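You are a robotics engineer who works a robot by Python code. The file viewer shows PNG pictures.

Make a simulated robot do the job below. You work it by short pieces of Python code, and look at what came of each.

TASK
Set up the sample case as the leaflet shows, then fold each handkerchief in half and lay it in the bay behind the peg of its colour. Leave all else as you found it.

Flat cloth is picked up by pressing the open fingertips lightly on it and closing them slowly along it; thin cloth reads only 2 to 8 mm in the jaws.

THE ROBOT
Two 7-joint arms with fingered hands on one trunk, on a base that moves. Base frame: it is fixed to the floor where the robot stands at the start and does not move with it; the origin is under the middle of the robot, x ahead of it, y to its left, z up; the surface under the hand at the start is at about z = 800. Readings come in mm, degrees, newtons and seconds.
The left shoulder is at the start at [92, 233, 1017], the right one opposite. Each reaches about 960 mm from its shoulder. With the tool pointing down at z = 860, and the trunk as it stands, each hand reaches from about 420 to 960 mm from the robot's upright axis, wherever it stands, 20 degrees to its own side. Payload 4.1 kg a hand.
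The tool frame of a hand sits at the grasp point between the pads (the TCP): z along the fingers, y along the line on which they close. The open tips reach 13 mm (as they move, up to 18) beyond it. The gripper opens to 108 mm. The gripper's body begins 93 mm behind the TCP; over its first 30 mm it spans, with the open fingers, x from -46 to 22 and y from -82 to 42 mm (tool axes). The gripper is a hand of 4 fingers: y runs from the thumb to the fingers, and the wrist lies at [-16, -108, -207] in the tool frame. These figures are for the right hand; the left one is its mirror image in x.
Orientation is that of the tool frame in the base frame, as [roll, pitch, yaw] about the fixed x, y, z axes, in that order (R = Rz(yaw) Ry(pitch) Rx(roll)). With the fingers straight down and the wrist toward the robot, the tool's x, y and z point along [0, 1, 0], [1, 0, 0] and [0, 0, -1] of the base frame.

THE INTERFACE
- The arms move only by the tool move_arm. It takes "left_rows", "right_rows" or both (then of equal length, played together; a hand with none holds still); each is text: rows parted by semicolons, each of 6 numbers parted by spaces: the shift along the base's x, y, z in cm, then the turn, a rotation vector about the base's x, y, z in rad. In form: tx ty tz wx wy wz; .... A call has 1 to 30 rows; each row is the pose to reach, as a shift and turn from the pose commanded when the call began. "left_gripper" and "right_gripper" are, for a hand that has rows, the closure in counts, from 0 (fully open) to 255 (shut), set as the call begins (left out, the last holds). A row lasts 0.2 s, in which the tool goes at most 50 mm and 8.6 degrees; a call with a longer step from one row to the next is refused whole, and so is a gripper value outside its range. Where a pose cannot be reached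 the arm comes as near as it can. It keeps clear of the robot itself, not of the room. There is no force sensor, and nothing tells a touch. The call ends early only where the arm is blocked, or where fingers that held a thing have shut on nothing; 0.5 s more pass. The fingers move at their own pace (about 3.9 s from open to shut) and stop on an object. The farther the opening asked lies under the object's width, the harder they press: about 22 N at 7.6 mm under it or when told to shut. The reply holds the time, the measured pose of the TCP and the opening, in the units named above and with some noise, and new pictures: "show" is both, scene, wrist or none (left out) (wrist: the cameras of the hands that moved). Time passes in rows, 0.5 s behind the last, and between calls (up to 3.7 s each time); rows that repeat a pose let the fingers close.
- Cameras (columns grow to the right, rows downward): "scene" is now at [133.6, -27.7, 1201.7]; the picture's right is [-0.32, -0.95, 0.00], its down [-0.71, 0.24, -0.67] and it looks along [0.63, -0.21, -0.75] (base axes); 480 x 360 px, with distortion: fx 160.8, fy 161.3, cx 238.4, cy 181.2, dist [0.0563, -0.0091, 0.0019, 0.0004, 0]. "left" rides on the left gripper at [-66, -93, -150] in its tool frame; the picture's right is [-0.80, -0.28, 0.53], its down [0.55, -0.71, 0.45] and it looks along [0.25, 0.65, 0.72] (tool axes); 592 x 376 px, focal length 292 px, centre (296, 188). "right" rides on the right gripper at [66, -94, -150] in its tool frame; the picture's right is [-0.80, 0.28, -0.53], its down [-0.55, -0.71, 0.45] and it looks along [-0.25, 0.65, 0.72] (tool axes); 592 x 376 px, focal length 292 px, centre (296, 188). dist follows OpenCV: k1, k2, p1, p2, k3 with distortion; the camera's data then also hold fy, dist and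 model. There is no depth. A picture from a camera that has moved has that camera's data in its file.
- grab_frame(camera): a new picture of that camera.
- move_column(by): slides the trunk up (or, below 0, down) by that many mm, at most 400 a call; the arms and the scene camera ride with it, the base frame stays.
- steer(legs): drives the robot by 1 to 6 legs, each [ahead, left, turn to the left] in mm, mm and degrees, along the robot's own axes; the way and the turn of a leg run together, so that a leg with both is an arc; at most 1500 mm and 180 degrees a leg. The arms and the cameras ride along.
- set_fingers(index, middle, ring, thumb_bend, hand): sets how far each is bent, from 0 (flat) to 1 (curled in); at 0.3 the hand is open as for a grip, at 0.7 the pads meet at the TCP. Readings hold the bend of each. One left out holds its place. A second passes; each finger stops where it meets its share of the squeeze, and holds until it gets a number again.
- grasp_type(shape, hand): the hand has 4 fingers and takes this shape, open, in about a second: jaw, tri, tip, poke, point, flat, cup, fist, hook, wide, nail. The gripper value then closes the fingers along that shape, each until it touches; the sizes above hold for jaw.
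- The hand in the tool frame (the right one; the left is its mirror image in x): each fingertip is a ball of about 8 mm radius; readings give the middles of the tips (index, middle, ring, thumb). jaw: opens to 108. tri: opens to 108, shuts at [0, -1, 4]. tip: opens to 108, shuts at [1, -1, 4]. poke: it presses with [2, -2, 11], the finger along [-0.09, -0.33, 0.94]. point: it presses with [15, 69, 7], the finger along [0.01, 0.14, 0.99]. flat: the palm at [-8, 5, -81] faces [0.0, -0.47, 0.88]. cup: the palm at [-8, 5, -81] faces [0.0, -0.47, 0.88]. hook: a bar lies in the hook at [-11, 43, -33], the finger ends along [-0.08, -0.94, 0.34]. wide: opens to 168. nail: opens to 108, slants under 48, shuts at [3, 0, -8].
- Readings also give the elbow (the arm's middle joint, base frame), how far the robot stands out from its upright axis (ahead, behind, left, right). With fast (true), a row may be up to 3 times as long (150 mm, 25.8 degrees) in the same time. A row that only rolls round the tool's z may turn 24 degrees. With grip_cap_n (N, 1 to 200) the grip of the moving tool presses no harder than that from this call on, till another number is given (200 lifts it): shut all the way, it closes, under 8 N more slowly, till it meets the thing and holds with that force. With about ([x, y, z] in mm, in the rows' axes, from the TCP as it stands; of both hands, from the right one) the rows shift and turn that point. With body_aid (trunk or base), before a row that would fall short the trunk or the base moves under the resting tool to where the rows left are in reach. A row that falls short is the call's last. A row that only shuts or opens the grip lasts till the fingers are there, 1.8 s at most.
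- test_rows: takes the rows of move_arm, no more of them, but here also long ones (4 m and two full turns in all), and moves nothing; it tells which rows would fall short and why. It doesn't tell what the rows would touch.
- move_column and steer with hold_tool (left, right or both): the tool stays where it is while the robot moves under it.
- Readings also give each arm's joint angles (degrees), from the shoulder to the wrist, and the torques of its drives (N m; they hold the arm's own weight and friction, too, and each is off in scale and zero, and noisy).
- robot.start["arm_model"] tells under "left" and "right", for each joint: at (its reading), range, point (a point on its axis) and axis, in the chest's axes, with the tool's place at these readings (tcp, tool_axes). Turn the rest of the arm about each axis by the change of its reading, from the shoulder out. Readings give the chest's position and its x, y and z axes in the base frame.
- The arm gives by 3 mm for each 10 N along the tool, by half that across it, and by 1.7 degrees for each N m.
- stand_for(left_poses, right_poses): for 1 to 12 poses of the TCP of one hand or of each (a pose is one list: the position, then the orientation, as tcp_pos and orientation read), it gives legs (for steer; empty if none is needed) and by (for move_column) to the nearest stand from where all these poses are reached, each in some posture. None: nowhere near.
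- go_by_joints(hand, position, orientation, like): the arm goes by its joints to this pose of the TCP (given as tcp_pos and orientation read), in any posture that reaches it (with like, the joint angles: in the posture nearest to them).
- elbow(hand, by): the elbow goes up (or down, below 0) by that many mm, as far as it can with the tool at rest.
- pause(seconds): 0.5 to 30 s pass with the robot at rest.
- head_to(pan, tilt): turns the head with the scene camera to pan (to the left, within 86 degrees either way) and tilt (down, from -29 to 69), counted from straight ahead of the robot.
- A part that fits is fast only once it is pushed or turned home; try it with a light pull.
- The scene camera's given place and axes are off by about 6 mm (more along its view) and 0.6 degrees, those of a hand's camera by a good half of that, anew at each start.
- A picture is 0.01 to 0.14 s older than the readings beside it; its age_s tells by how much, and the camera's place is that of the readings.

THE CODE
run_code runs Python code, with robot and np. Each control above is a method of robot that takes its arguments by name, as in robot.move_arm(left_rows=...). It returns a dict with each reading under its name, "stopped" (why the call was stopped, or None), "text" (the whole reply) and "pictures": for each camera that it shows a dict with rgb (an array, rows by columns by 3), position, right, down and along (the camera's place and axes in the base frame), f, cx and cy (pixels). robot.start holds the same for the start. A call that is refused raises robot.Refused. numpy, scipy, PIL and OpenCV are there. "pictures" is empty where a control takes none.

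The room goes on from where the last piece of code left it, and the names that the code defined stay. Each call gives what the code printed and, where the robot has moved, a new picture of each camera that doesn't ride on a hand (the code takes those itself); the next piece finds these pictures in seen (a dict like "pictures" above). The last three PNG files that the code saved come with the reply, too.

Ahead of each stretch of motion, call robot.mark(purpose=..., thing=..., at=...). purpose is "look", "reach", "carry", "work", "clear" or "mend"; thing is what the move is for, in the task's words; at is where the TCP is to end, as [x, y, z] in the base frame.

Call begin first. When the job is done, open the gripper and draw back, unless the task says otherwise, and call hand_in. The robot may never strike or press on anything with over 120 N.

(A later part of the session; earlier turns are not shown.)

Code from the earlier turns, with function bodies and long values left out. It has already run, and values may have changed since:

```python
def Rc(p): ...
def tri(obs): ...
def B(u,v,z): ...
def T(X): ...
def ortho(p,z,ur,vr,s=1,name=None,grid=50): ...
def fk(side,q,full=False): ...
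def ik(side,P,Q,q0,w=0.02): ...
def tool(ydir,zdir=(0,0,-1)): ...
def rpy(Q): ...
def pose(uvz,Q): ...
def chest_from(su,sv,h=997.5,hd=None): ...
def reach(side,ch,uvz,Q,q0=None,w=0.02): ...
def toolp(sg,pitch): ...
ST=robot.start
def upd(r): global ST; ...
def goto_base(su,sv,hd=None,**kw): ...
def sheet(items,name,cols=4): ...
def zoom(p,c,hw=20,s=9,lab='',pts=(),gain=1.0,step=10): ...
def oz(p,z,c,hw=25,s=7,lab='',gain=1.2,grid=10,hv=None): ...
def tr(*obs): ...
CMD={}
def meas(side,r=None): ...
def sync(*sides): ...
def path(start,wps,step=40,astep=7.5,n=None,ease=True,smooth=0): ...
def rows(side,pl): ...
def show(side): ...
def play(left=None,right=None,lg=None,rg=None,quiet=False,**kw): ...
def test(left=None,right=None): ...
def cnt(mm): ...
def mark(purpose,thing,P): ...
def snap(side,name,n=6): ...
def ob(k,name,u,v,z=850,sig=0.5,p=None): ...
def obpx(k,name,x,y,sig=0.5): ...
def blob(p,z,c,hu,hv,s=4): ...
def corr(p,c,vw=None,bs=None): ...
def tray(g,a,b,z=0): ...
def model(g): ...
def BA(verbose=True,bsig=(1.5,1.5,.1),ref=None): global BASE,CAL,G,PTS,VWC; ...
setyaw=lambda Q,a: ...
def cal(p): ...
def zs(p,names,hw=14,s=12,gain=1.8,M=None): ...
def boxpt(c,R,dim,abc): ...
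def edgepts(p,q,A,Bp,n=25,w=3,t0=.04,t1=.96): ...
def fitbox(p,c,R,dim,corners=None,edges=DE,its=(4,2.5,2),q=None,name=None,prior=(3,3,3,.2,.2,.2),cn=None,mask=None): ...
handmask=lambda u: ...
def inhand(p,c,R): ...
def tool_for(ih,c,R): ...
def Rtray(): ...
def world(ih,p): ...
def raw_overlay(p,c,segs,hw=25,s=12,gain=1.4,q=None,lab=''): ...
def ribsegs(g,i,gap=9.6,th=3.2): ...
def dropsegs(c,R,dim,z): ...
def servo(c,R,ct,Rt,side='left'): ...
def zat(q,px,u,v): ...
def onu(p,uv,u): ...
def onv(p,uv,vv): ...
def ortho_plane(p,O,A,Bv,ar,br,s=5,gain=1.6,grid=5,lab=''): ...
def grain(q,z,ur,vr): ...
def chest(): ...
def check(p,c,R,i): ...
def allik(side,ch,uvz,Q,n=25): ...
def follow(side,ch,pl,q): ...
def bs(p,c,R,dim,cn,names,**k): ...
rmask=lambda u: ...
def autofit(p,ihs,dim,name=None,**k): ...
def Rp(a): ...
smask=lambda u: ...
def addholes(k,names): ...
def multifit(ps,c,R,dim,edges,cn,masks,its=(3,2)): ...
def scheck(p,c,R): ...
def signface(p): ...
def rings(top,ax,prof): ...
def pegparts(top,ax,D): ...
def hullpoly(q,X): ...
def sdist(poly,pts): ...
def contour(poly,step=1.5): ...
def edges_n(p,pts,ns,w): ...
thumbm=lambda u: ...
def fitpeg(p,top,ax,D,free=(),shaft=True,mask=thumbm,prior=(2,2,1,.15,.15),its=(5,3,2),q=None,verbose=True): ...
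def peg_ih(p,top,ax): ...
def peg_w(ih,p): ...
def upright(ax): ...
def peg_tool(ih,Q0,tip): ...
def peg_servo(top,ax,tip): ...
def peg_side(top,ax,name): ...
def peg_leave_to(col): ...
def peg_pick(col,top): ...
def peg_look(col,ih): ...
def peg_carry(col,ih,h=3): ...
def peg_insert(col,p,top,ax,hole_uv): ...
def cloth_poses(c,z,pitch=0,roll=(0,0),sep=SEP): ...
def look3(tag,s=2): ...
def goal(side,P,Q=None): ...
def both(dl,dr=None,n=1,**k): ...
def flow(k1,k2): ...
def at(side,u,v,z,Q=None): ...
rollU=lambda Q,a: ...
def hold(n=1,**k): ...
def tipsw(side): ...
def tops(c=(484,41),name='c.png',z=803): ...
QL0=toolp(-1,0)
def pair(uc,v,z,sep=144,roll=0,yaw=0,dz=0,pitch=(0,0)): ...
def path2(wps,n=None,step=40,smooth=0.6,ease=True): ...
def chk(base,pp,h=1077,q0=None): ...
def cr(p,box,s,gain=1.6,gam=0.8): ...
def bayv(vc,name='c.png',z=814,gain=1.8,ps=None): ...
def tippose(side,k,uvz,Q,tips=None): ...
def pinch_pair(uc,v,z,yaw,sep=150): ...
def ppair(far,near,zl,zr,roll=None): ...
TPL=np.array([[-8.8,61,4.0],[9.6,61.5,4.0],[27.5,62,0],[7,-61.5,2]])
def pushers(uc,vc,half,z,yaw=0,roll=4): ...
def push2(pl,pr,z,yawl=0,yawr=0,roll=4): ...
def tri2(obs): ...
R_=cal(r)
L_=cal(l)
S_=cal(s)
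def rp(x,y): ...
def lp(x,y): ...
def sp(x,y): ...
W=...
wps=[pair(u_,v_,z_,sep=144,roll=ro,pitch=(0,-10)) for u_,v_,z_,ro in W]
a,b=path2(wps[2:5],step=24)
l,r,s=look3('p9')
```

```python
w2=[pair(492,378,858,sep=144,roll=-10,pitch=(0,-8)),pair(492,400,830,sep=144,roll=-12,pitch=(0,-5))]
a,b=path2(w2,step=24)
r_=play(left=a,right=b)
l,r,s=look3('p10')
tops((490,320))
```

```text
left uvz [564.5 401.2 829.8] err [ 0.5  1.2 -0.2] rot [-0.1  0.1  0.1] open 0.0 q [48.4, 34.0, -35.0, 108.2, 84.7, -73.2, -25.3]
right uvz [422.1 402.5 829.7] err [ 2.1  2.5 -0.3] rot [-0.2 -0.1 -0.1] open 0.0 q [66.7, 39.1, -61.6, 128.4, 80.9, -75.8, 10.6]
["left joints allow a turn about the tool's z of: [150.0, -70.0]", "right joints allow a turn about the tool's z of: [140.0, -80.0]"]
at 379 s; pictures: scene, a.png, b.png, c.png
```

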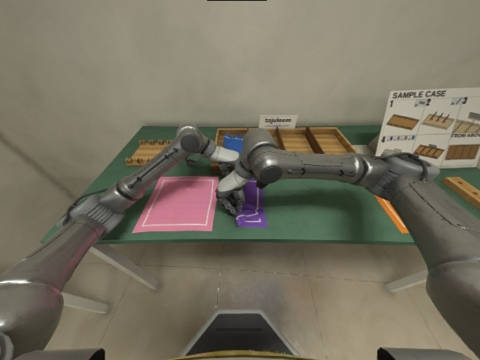

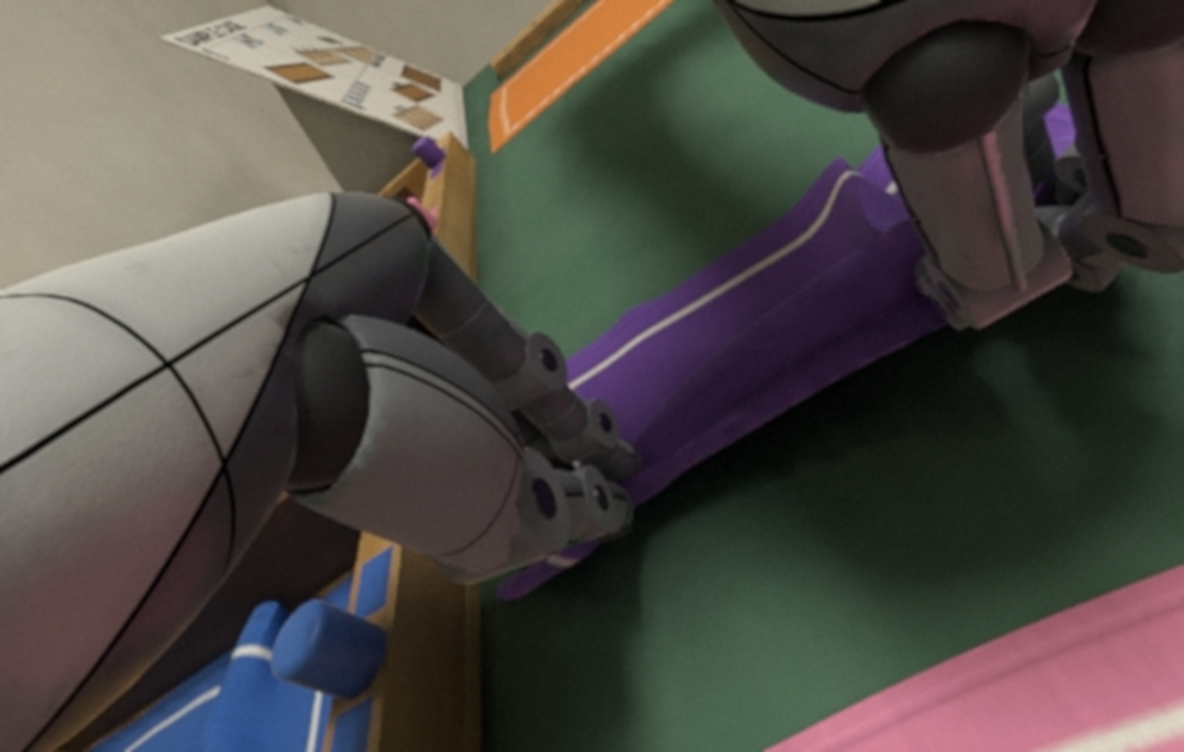

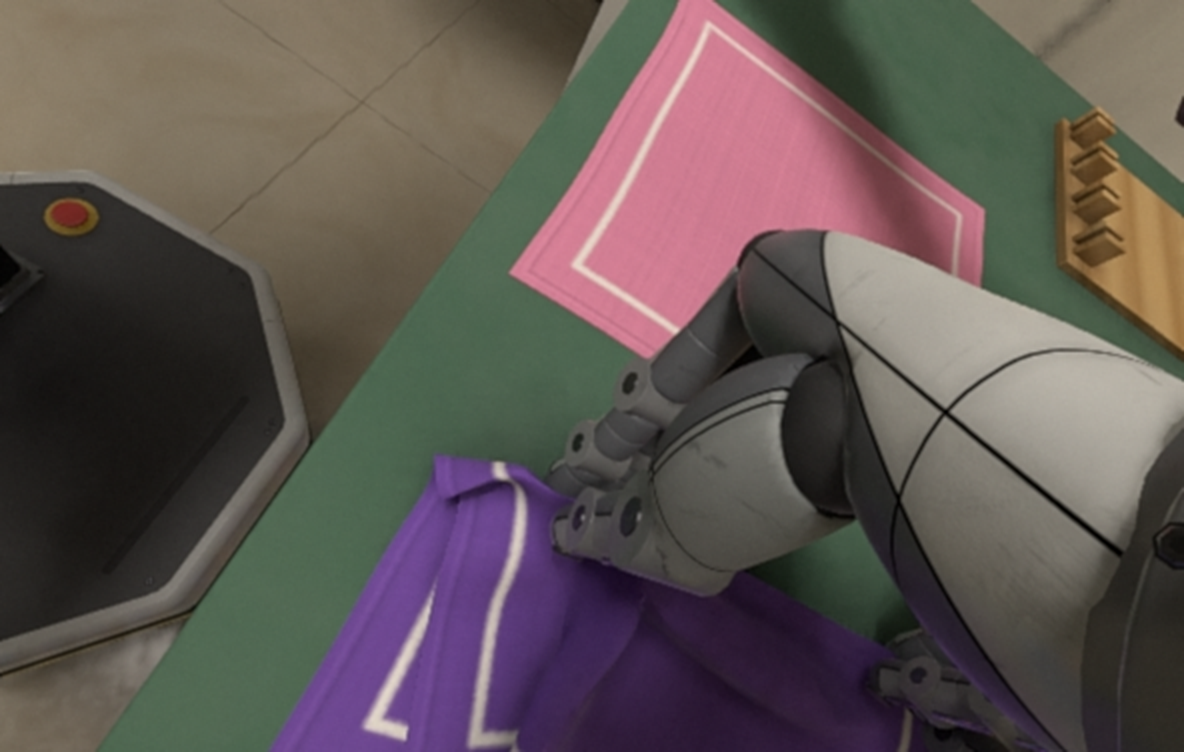

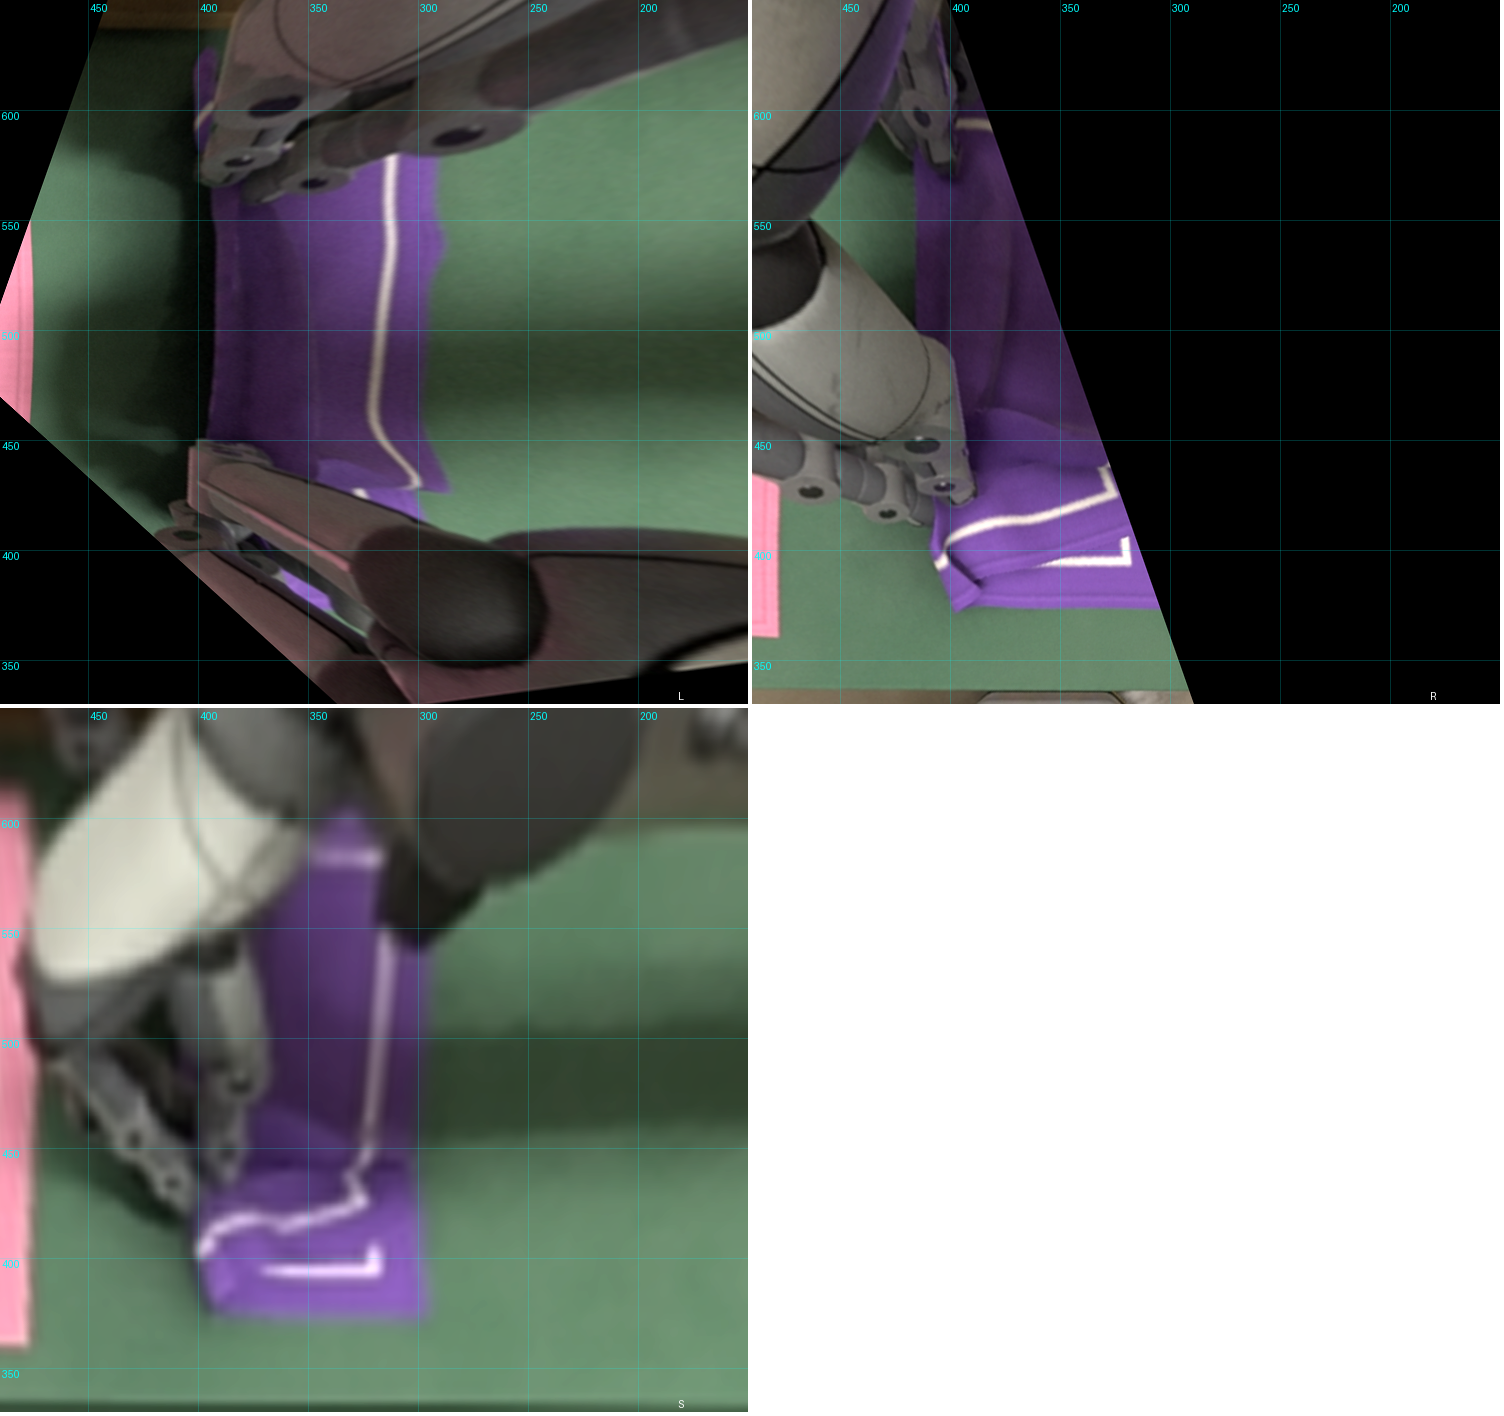

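```python
PR,QR=CMD['right']
mark('mend','purple handkerchief',B(420,300,850))
play(right=[(PR+B(0,0,1),QR),(PR+B(0,0,3),QR),(PR+B(0,0,8),QR)],rg=cnt(40),quiet=True)
Qd=rollU(toolp(1,18),-4)
pl=path(CMD['right'],[(PR+B(0,-8,35),QR),(B(424,330,872),rollU(toolp(1,10),-6))],step=30,smooth=0.6)
play(right=pl)
print(tipsw('right').round(1)); print(np.round(ST['right_fingertips'],1))
l,r,s=look3('p11')
tops((490,320))
```

```text
["right joints allow a turn about the tool's z of: [140.0, -80.0]"]
right uvz [424.  330.6 870.7] err [-0.   0.6 -1.3] rot [-0.1 -0.1  0.2] open 40.9 q [61.2, 54.1, -54.9, 143.4, 73.3, -71.3, 5.0]
["right joints allow a turn about the tool's z of: [0.0, -210.0]"]
[[415.7 357.  862.6]
 [434.3 358.9 866.3]
 [451.2 359.2 871.7]
 [426.9 302.1 871. ]]
[[  9.   27.1   3.7]
 [-10.   28.6   3.2]
 [-27.6  28.2   0.8]
 [ -2.3 -28.4   3.2]]
at 383 s; pictures: scene, a.png, b.png, c.png
```

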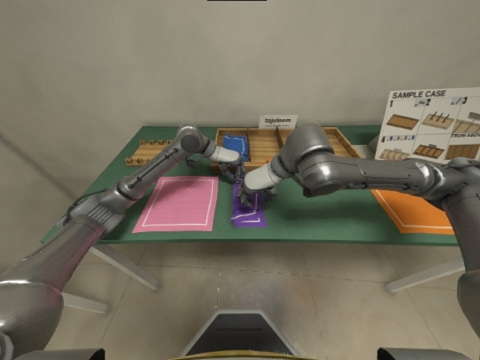

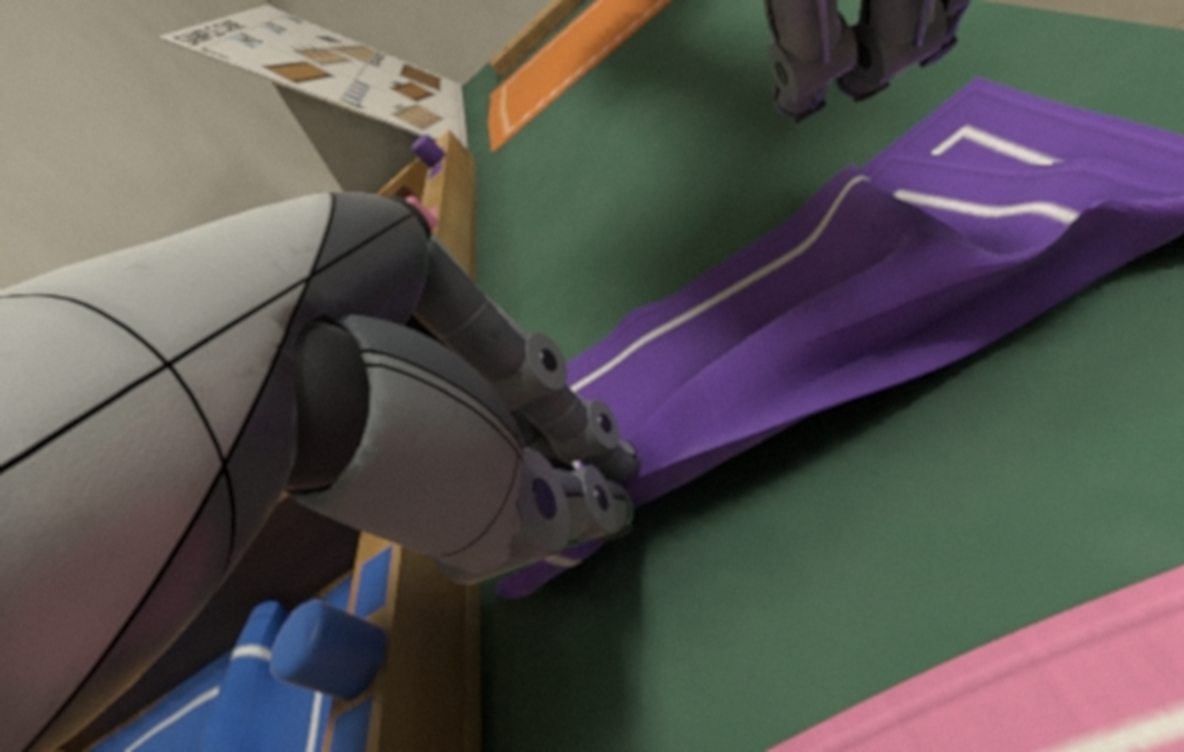

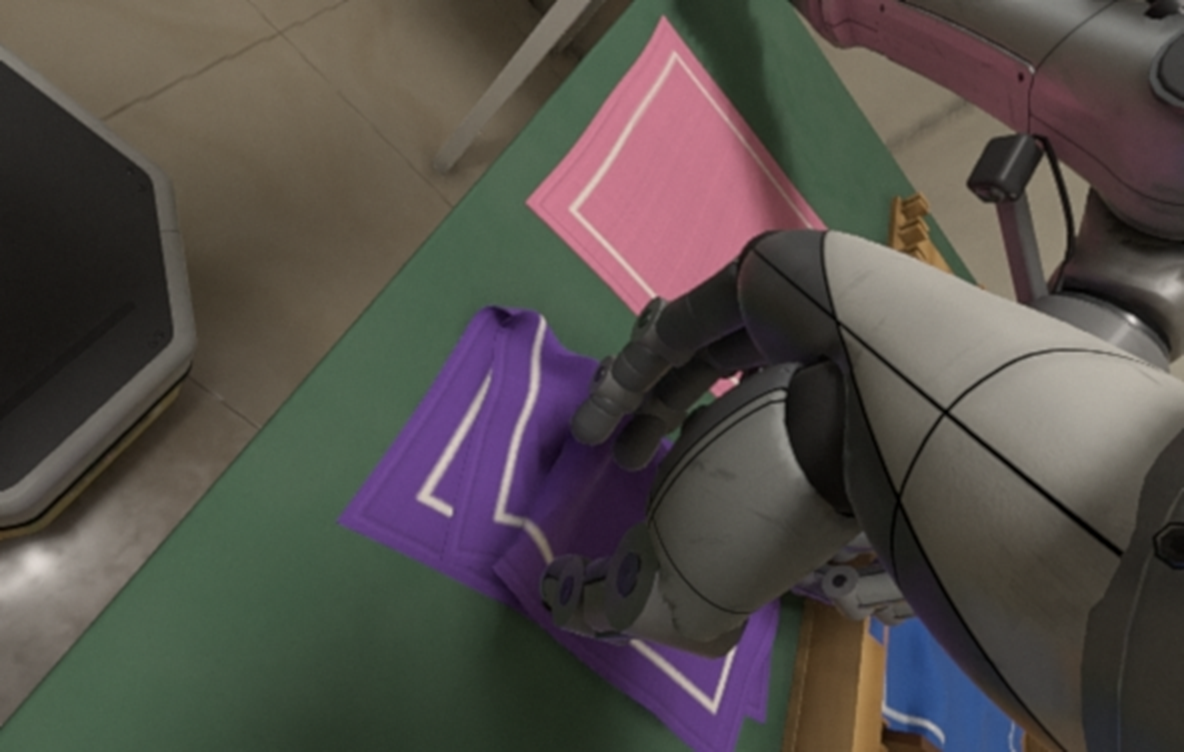

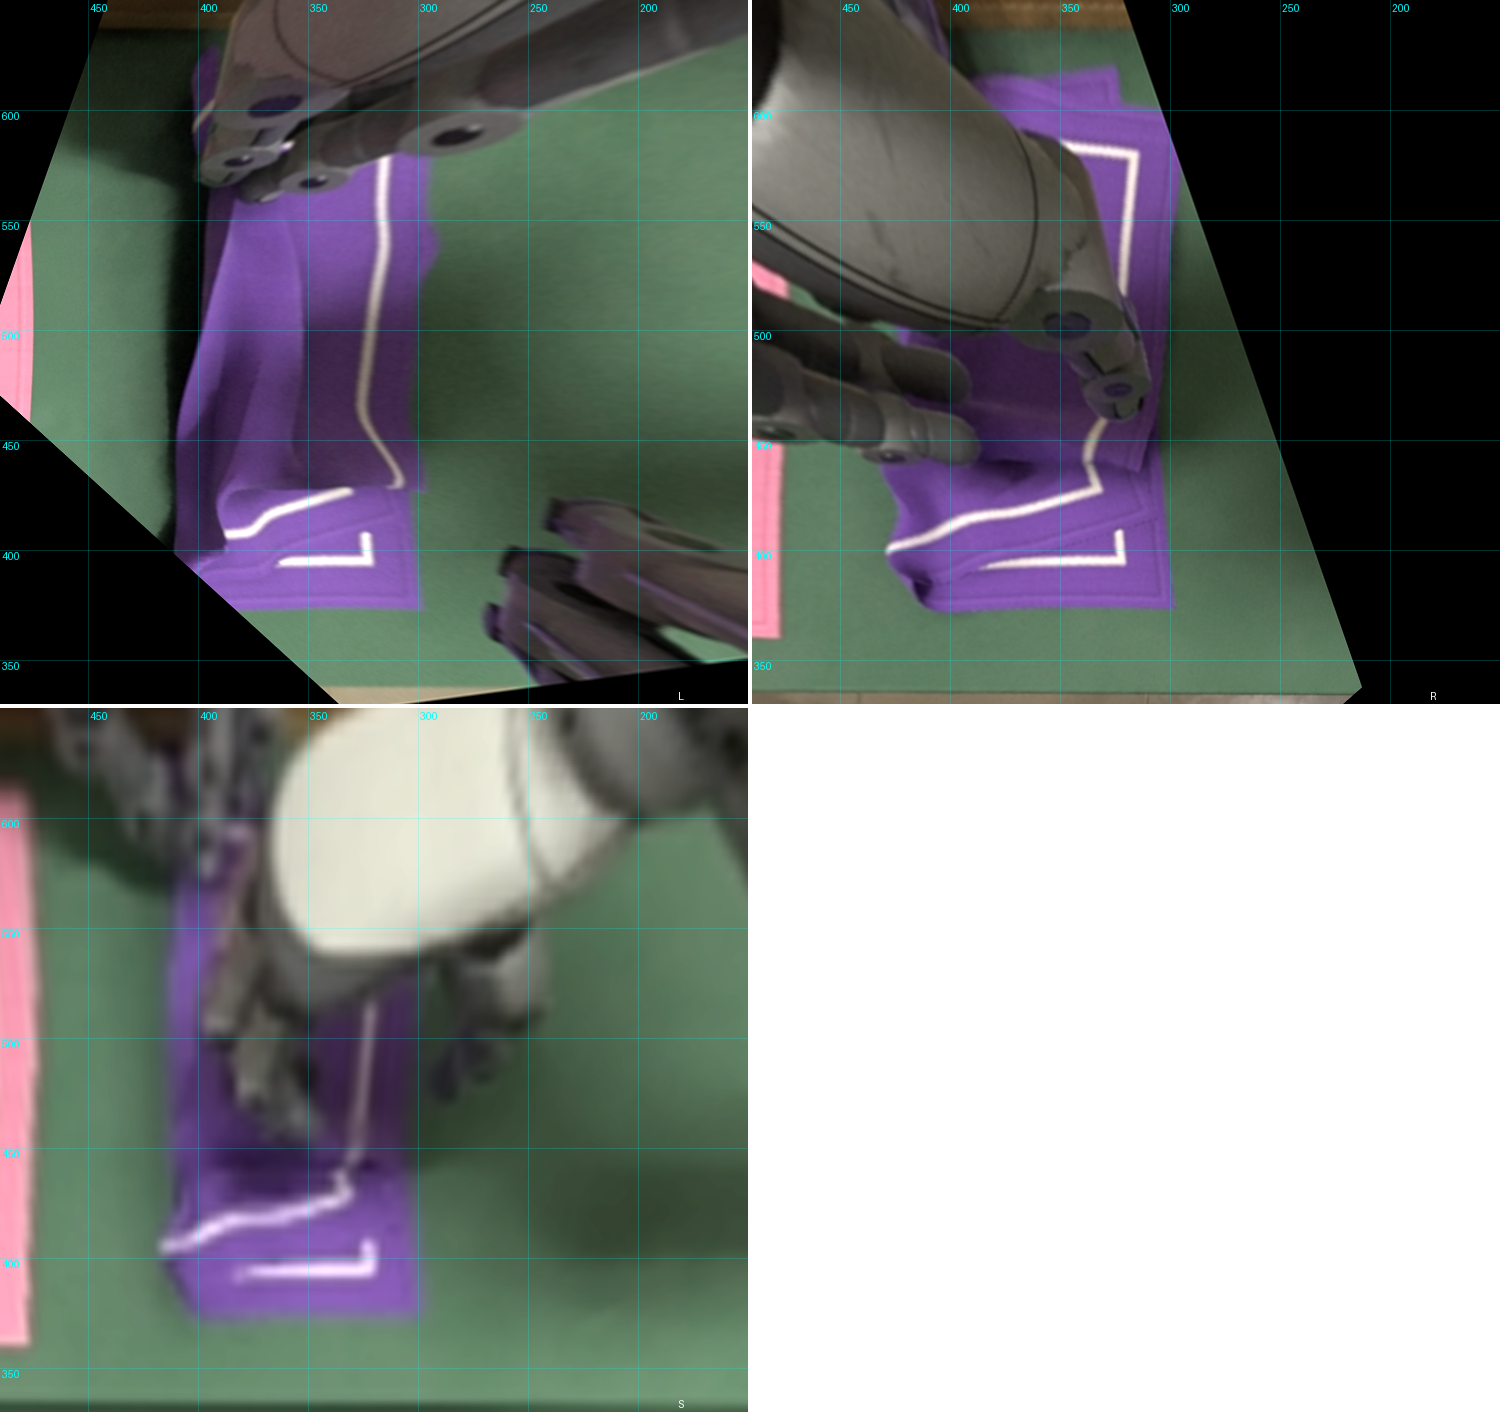

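```python
tips=np.array(ST['right_fingertips'])
Qd=rollU(toolp(1,-22),-4)
p0=tippose('right',2,(421,326,835),Qd,tips); p1=tippose('right',2,(421,326,808),Qd,tips); p2=tippose('right',2,(386,314,808),Qd,tips)
print([T(p1[0]+p1[1]@t).round(1) for t in tips])
for p in (p1,p2): print(reach('right',chest_from(-30,392.7,1077),T(p[0]),p[1],np.array(ST['right_joint angles'])))
mark('mend','purple handkerchief',p2[0])
play(right=path(CMD['right'],[p0,p1],step=25,smooth=0.4))
print(tipsw('right').round(1))
l,r,s=look3('p12')
tops((490,320))
```

```text
[array([386. , 325.7, 819.1]), array([403.8, 326.7, 812.3]), array([421., 326., 808.]), array([396.6, 270. , 819.2])]
(array([ 52.7,  53.9, -49.9, 127.4, 103.8, -72.7,  -5.6]), np.float64(0.005444985949292834))
(array([ 50.9,  58. , -50.4, 134.2, 103.2, -69.8,  -3.3]), np.float64(0.005004540897311197))
right uvz [396.5 300.4 821.4] err [0.8 1.8 0.4] rot [ 0.1 -0.1 -0. ] open 40.9 q [55.7, 55.3, -52.7, 127.8, 104.9, -70.1, -5.6]
["right joints allow a turn about the tool's z of: [210.0, -90.0]"]
[[386.8 327.5 819.5]
 [404.6 328.5 812.8]
 [421.5 327.3 809.5]
 [397.4 271.8 819.5]]
at 385 s; pictures: scene, a.png, b.png, c.png
```

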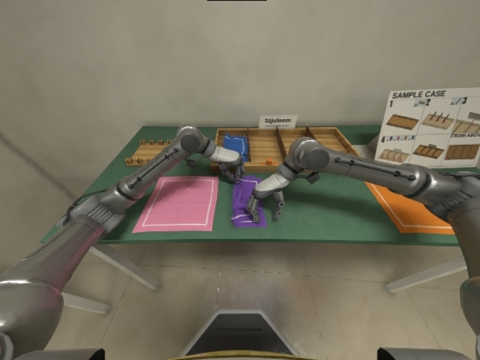

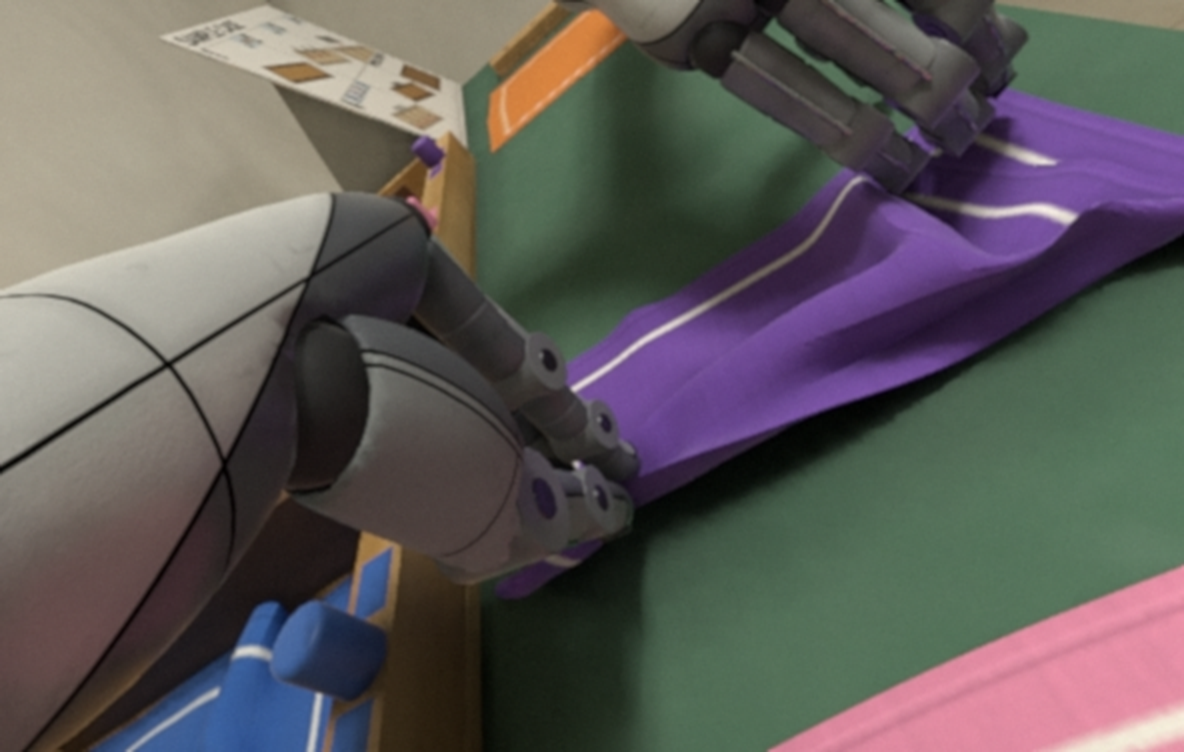

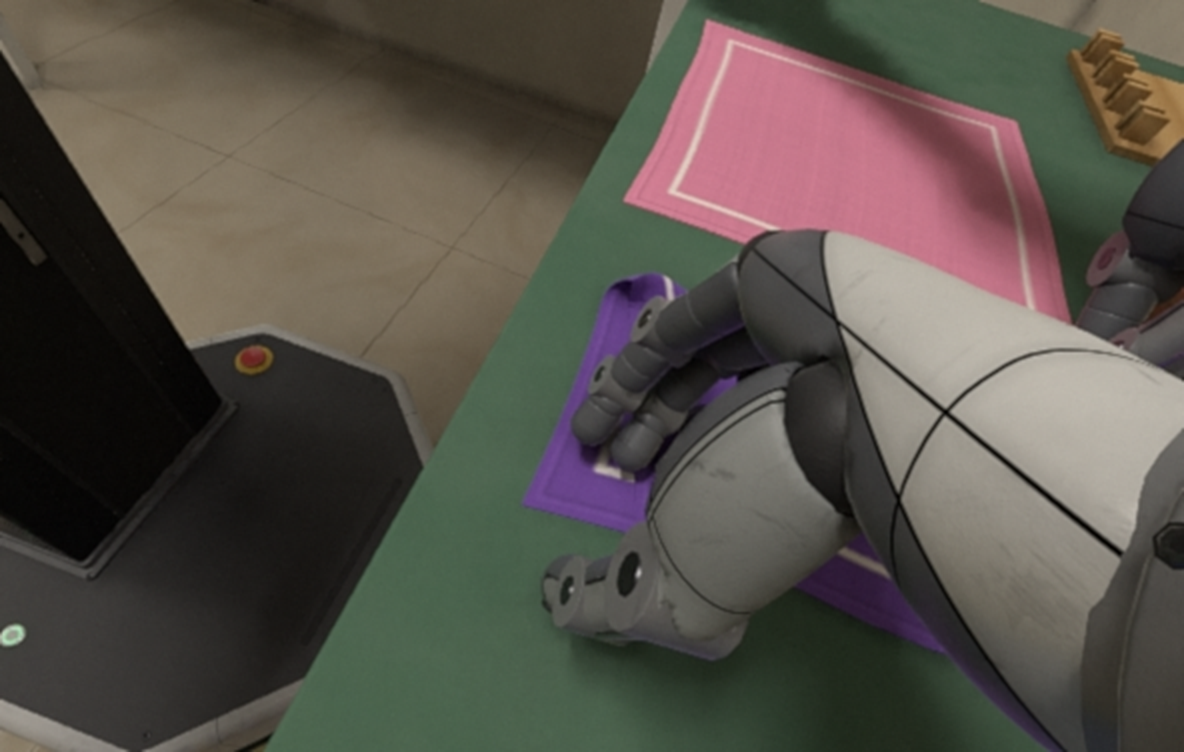

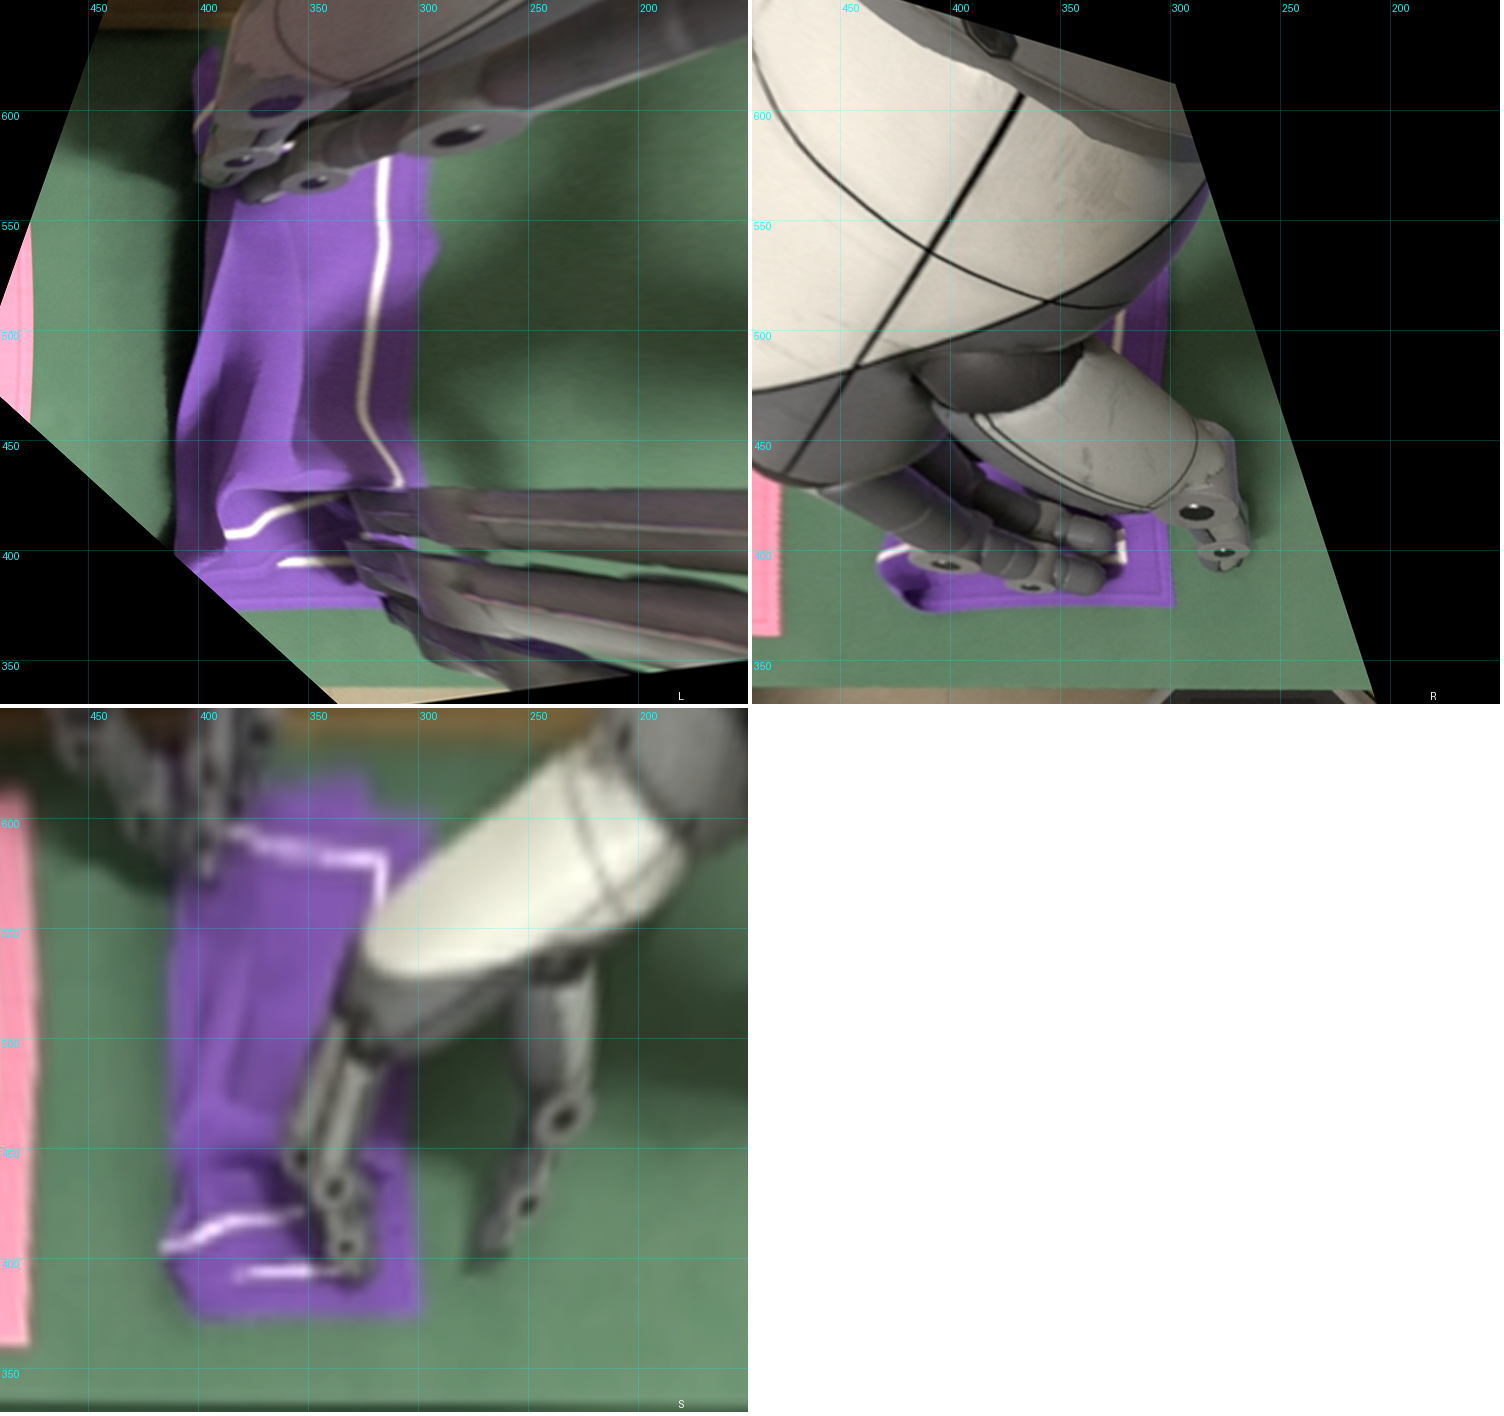

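```python
r_=play(right=path(CMD['right'],[p2],n=5))
print(tipsw('right').round(1))
l,r,s=look3('p13')
tops((490,320))
```

```text
right uvz [362.6 288.5 821.6] err [1.9 1.9 0.6] rot [ 0.2 -0.3 -0.2] open 40.9 q [53.2, 59.0, -52.0, 134.7, 103.7, -68.1, -2.9]
["right joints allow a turn about the tool's z of: [30.0, -190.0]"]
[[353.  315.6 819.7]
 [370.8 316.6 813. ]
 [388.2 315.7 809.8]
 [363.5 259.9 819.7]]
at 386 s; pictures: scene, a.png, b.png, c.png
```

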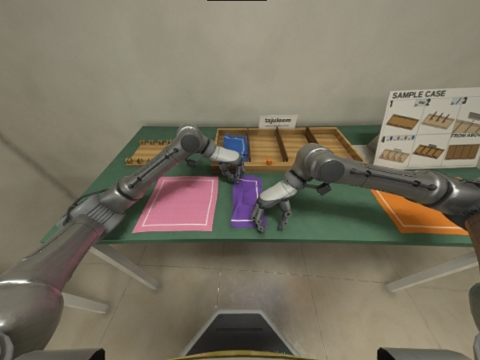

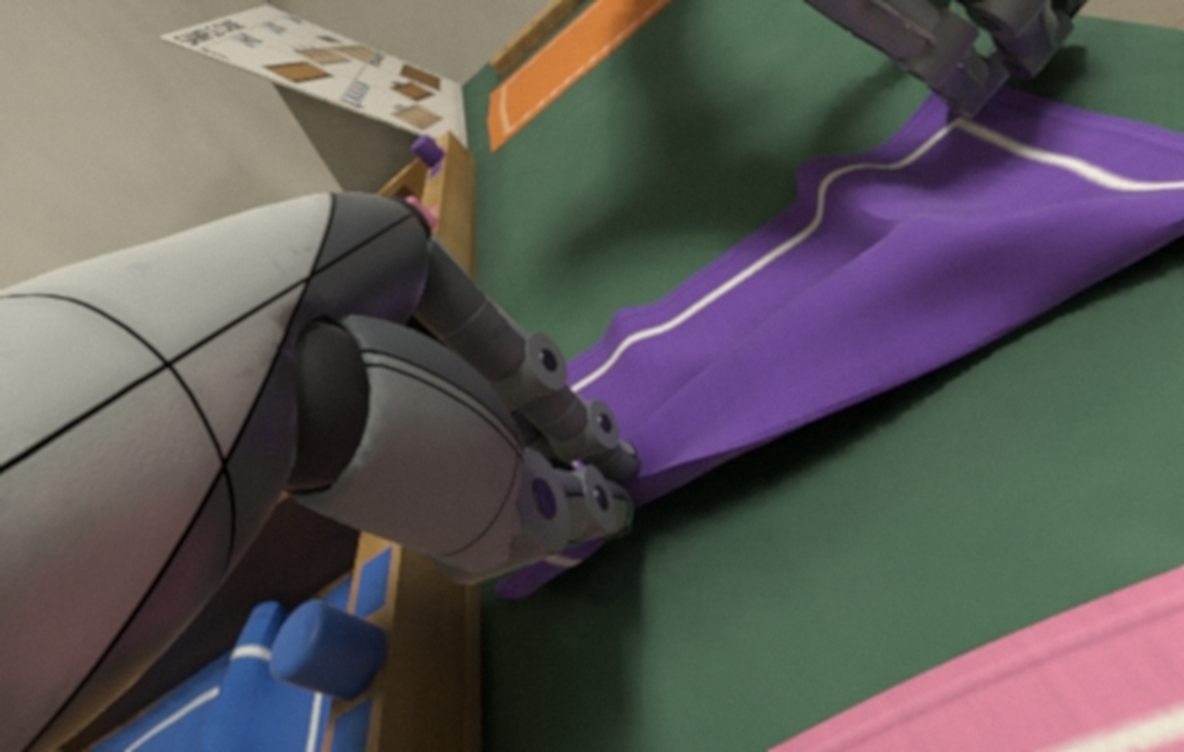

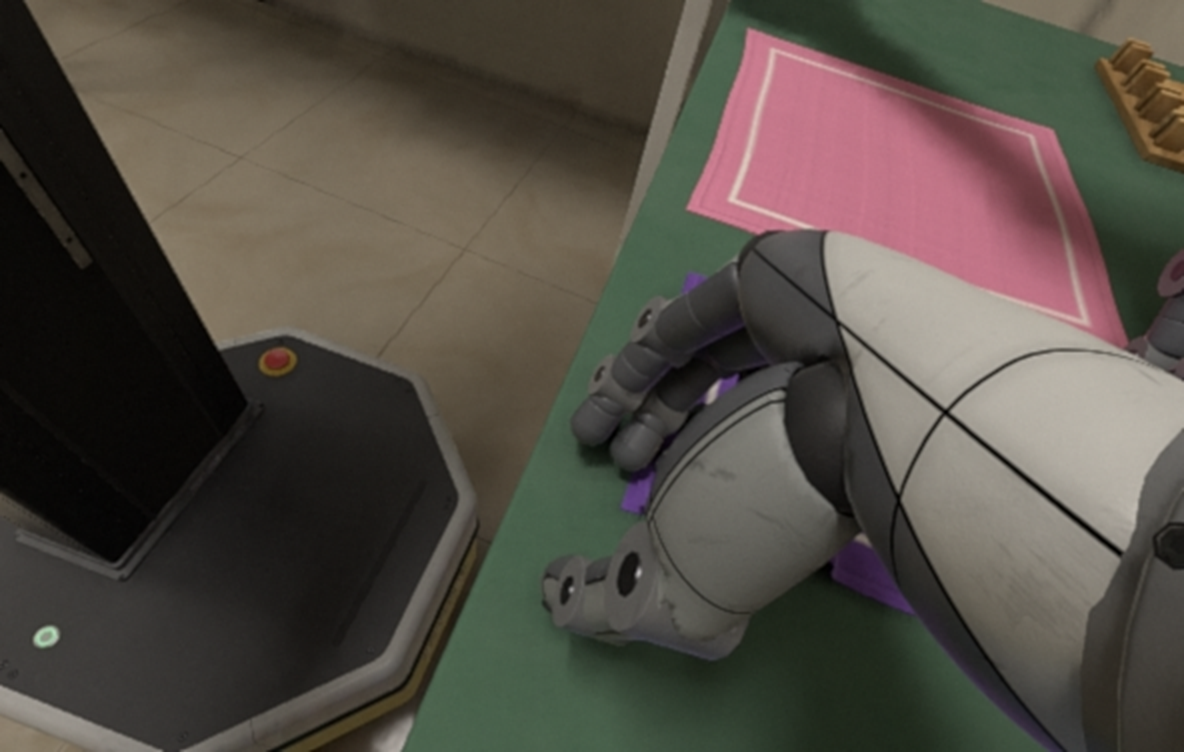

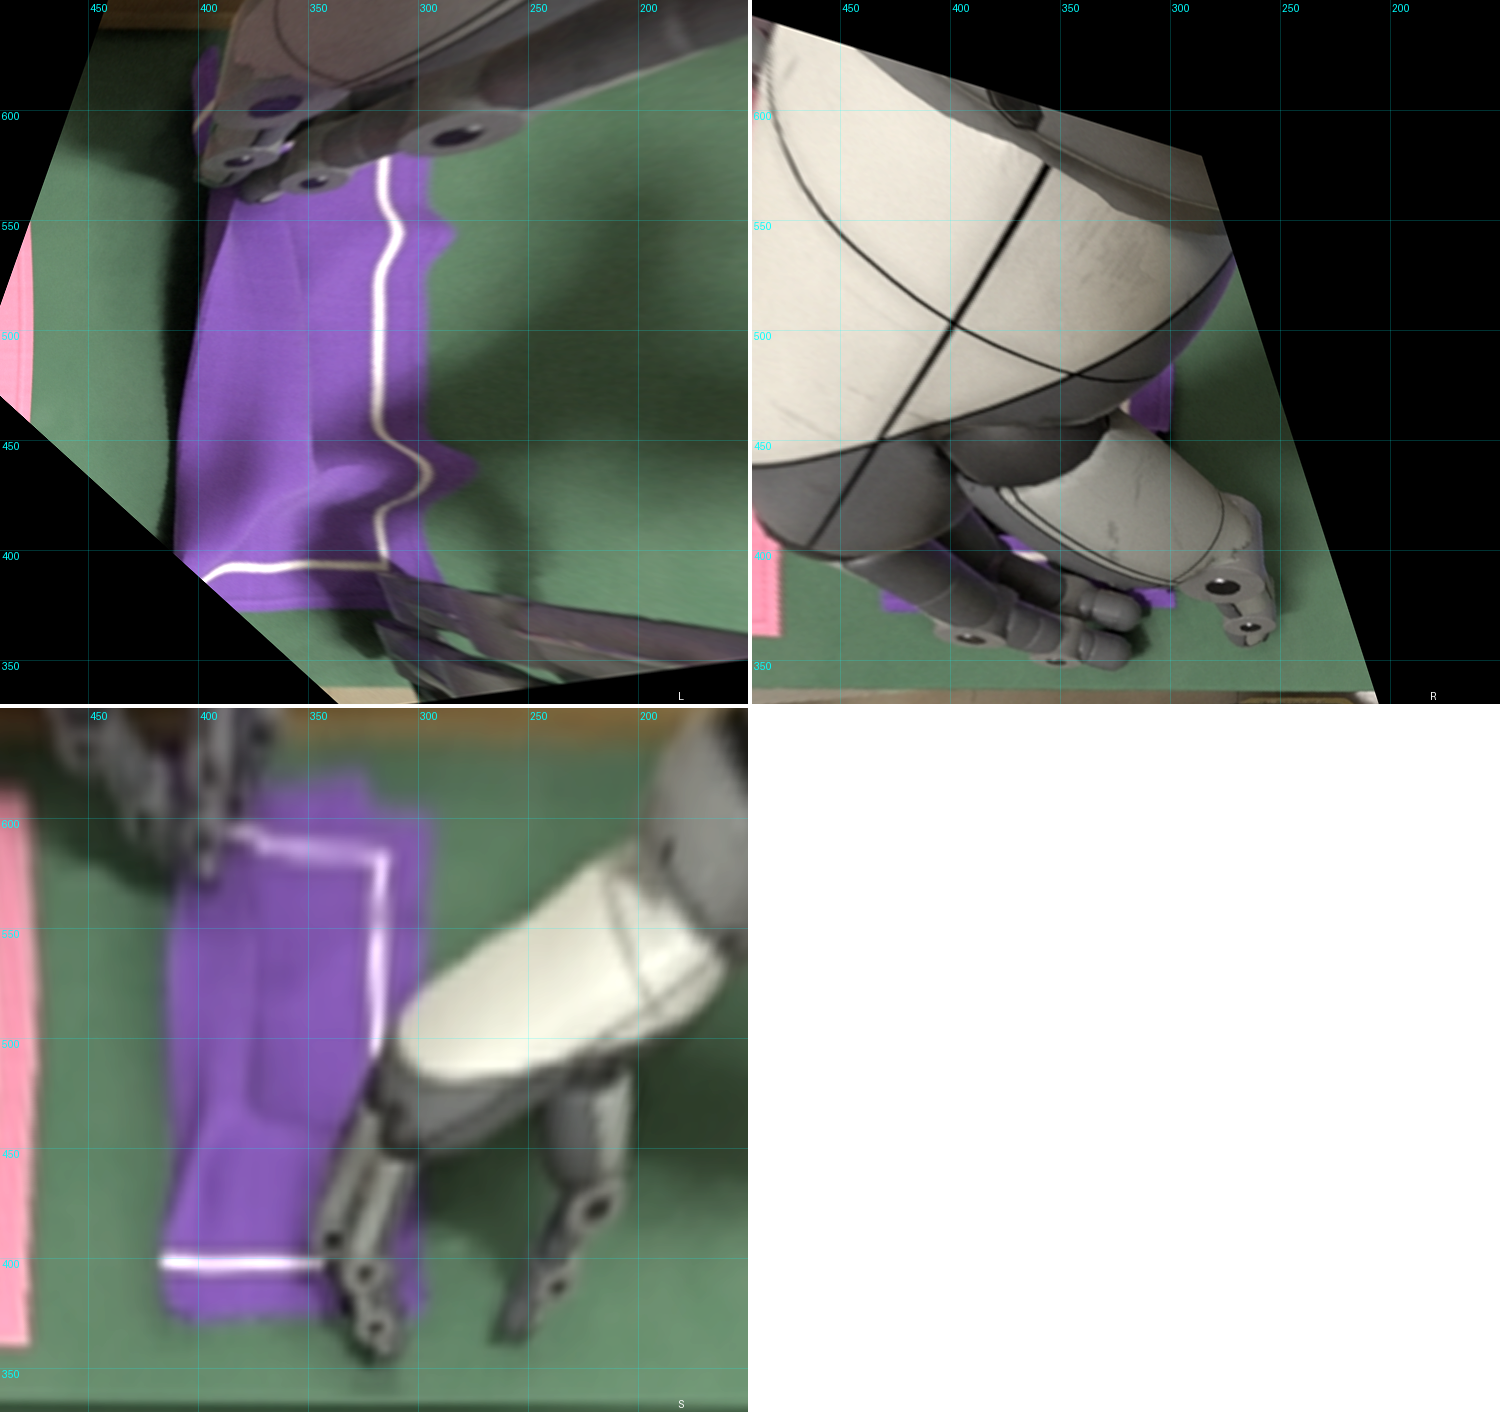

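```python
PL,QL=CMD['left']
pA=tippose('left',0,(560,302,835),rollU(QL0,4),TPL)
mark('mend','purple handkerchief',pA[0]-[0,0,28])
play(left=[(PL+B(0,0,1),QL),(PL+B(0,0,3),QL),(PL+B(0,0,8),QL)],lg=cnt(40),quiet=True)
pl=path(CMD['left'],[(PL+B(0,-3,35),QL),(pA[0]+B(0,10,18),pA[1]),pA],n=7,smooth=0.5)
play(left=pl,lg=0)
print(tipsw('left').round(1))
l,r,s=look3('p14')
tops((490,340))
```

```text
["left joints allow a turn about the tool's z of: [160.0, -110.0]"]
left uvz [569.1 363.1 842.8] err [ 0.3  0.5 -0.4] rot [ 0.  -0.2  0. ] open 105.7 q [60.8, 28.9, -44.7, 103.6, 78.7, -82.0, -15.1]
["left joints allow a turn about the tool's z of: [160.0, -140.0]"]
[[560.9 304.4 833.2]
 [579.4 301.7 834.4]
 [598.  301.5 838.5]
 [576.2 424.2 845.9]]
at 389 s; pictures: scene, a.png, b.png, c.png
```

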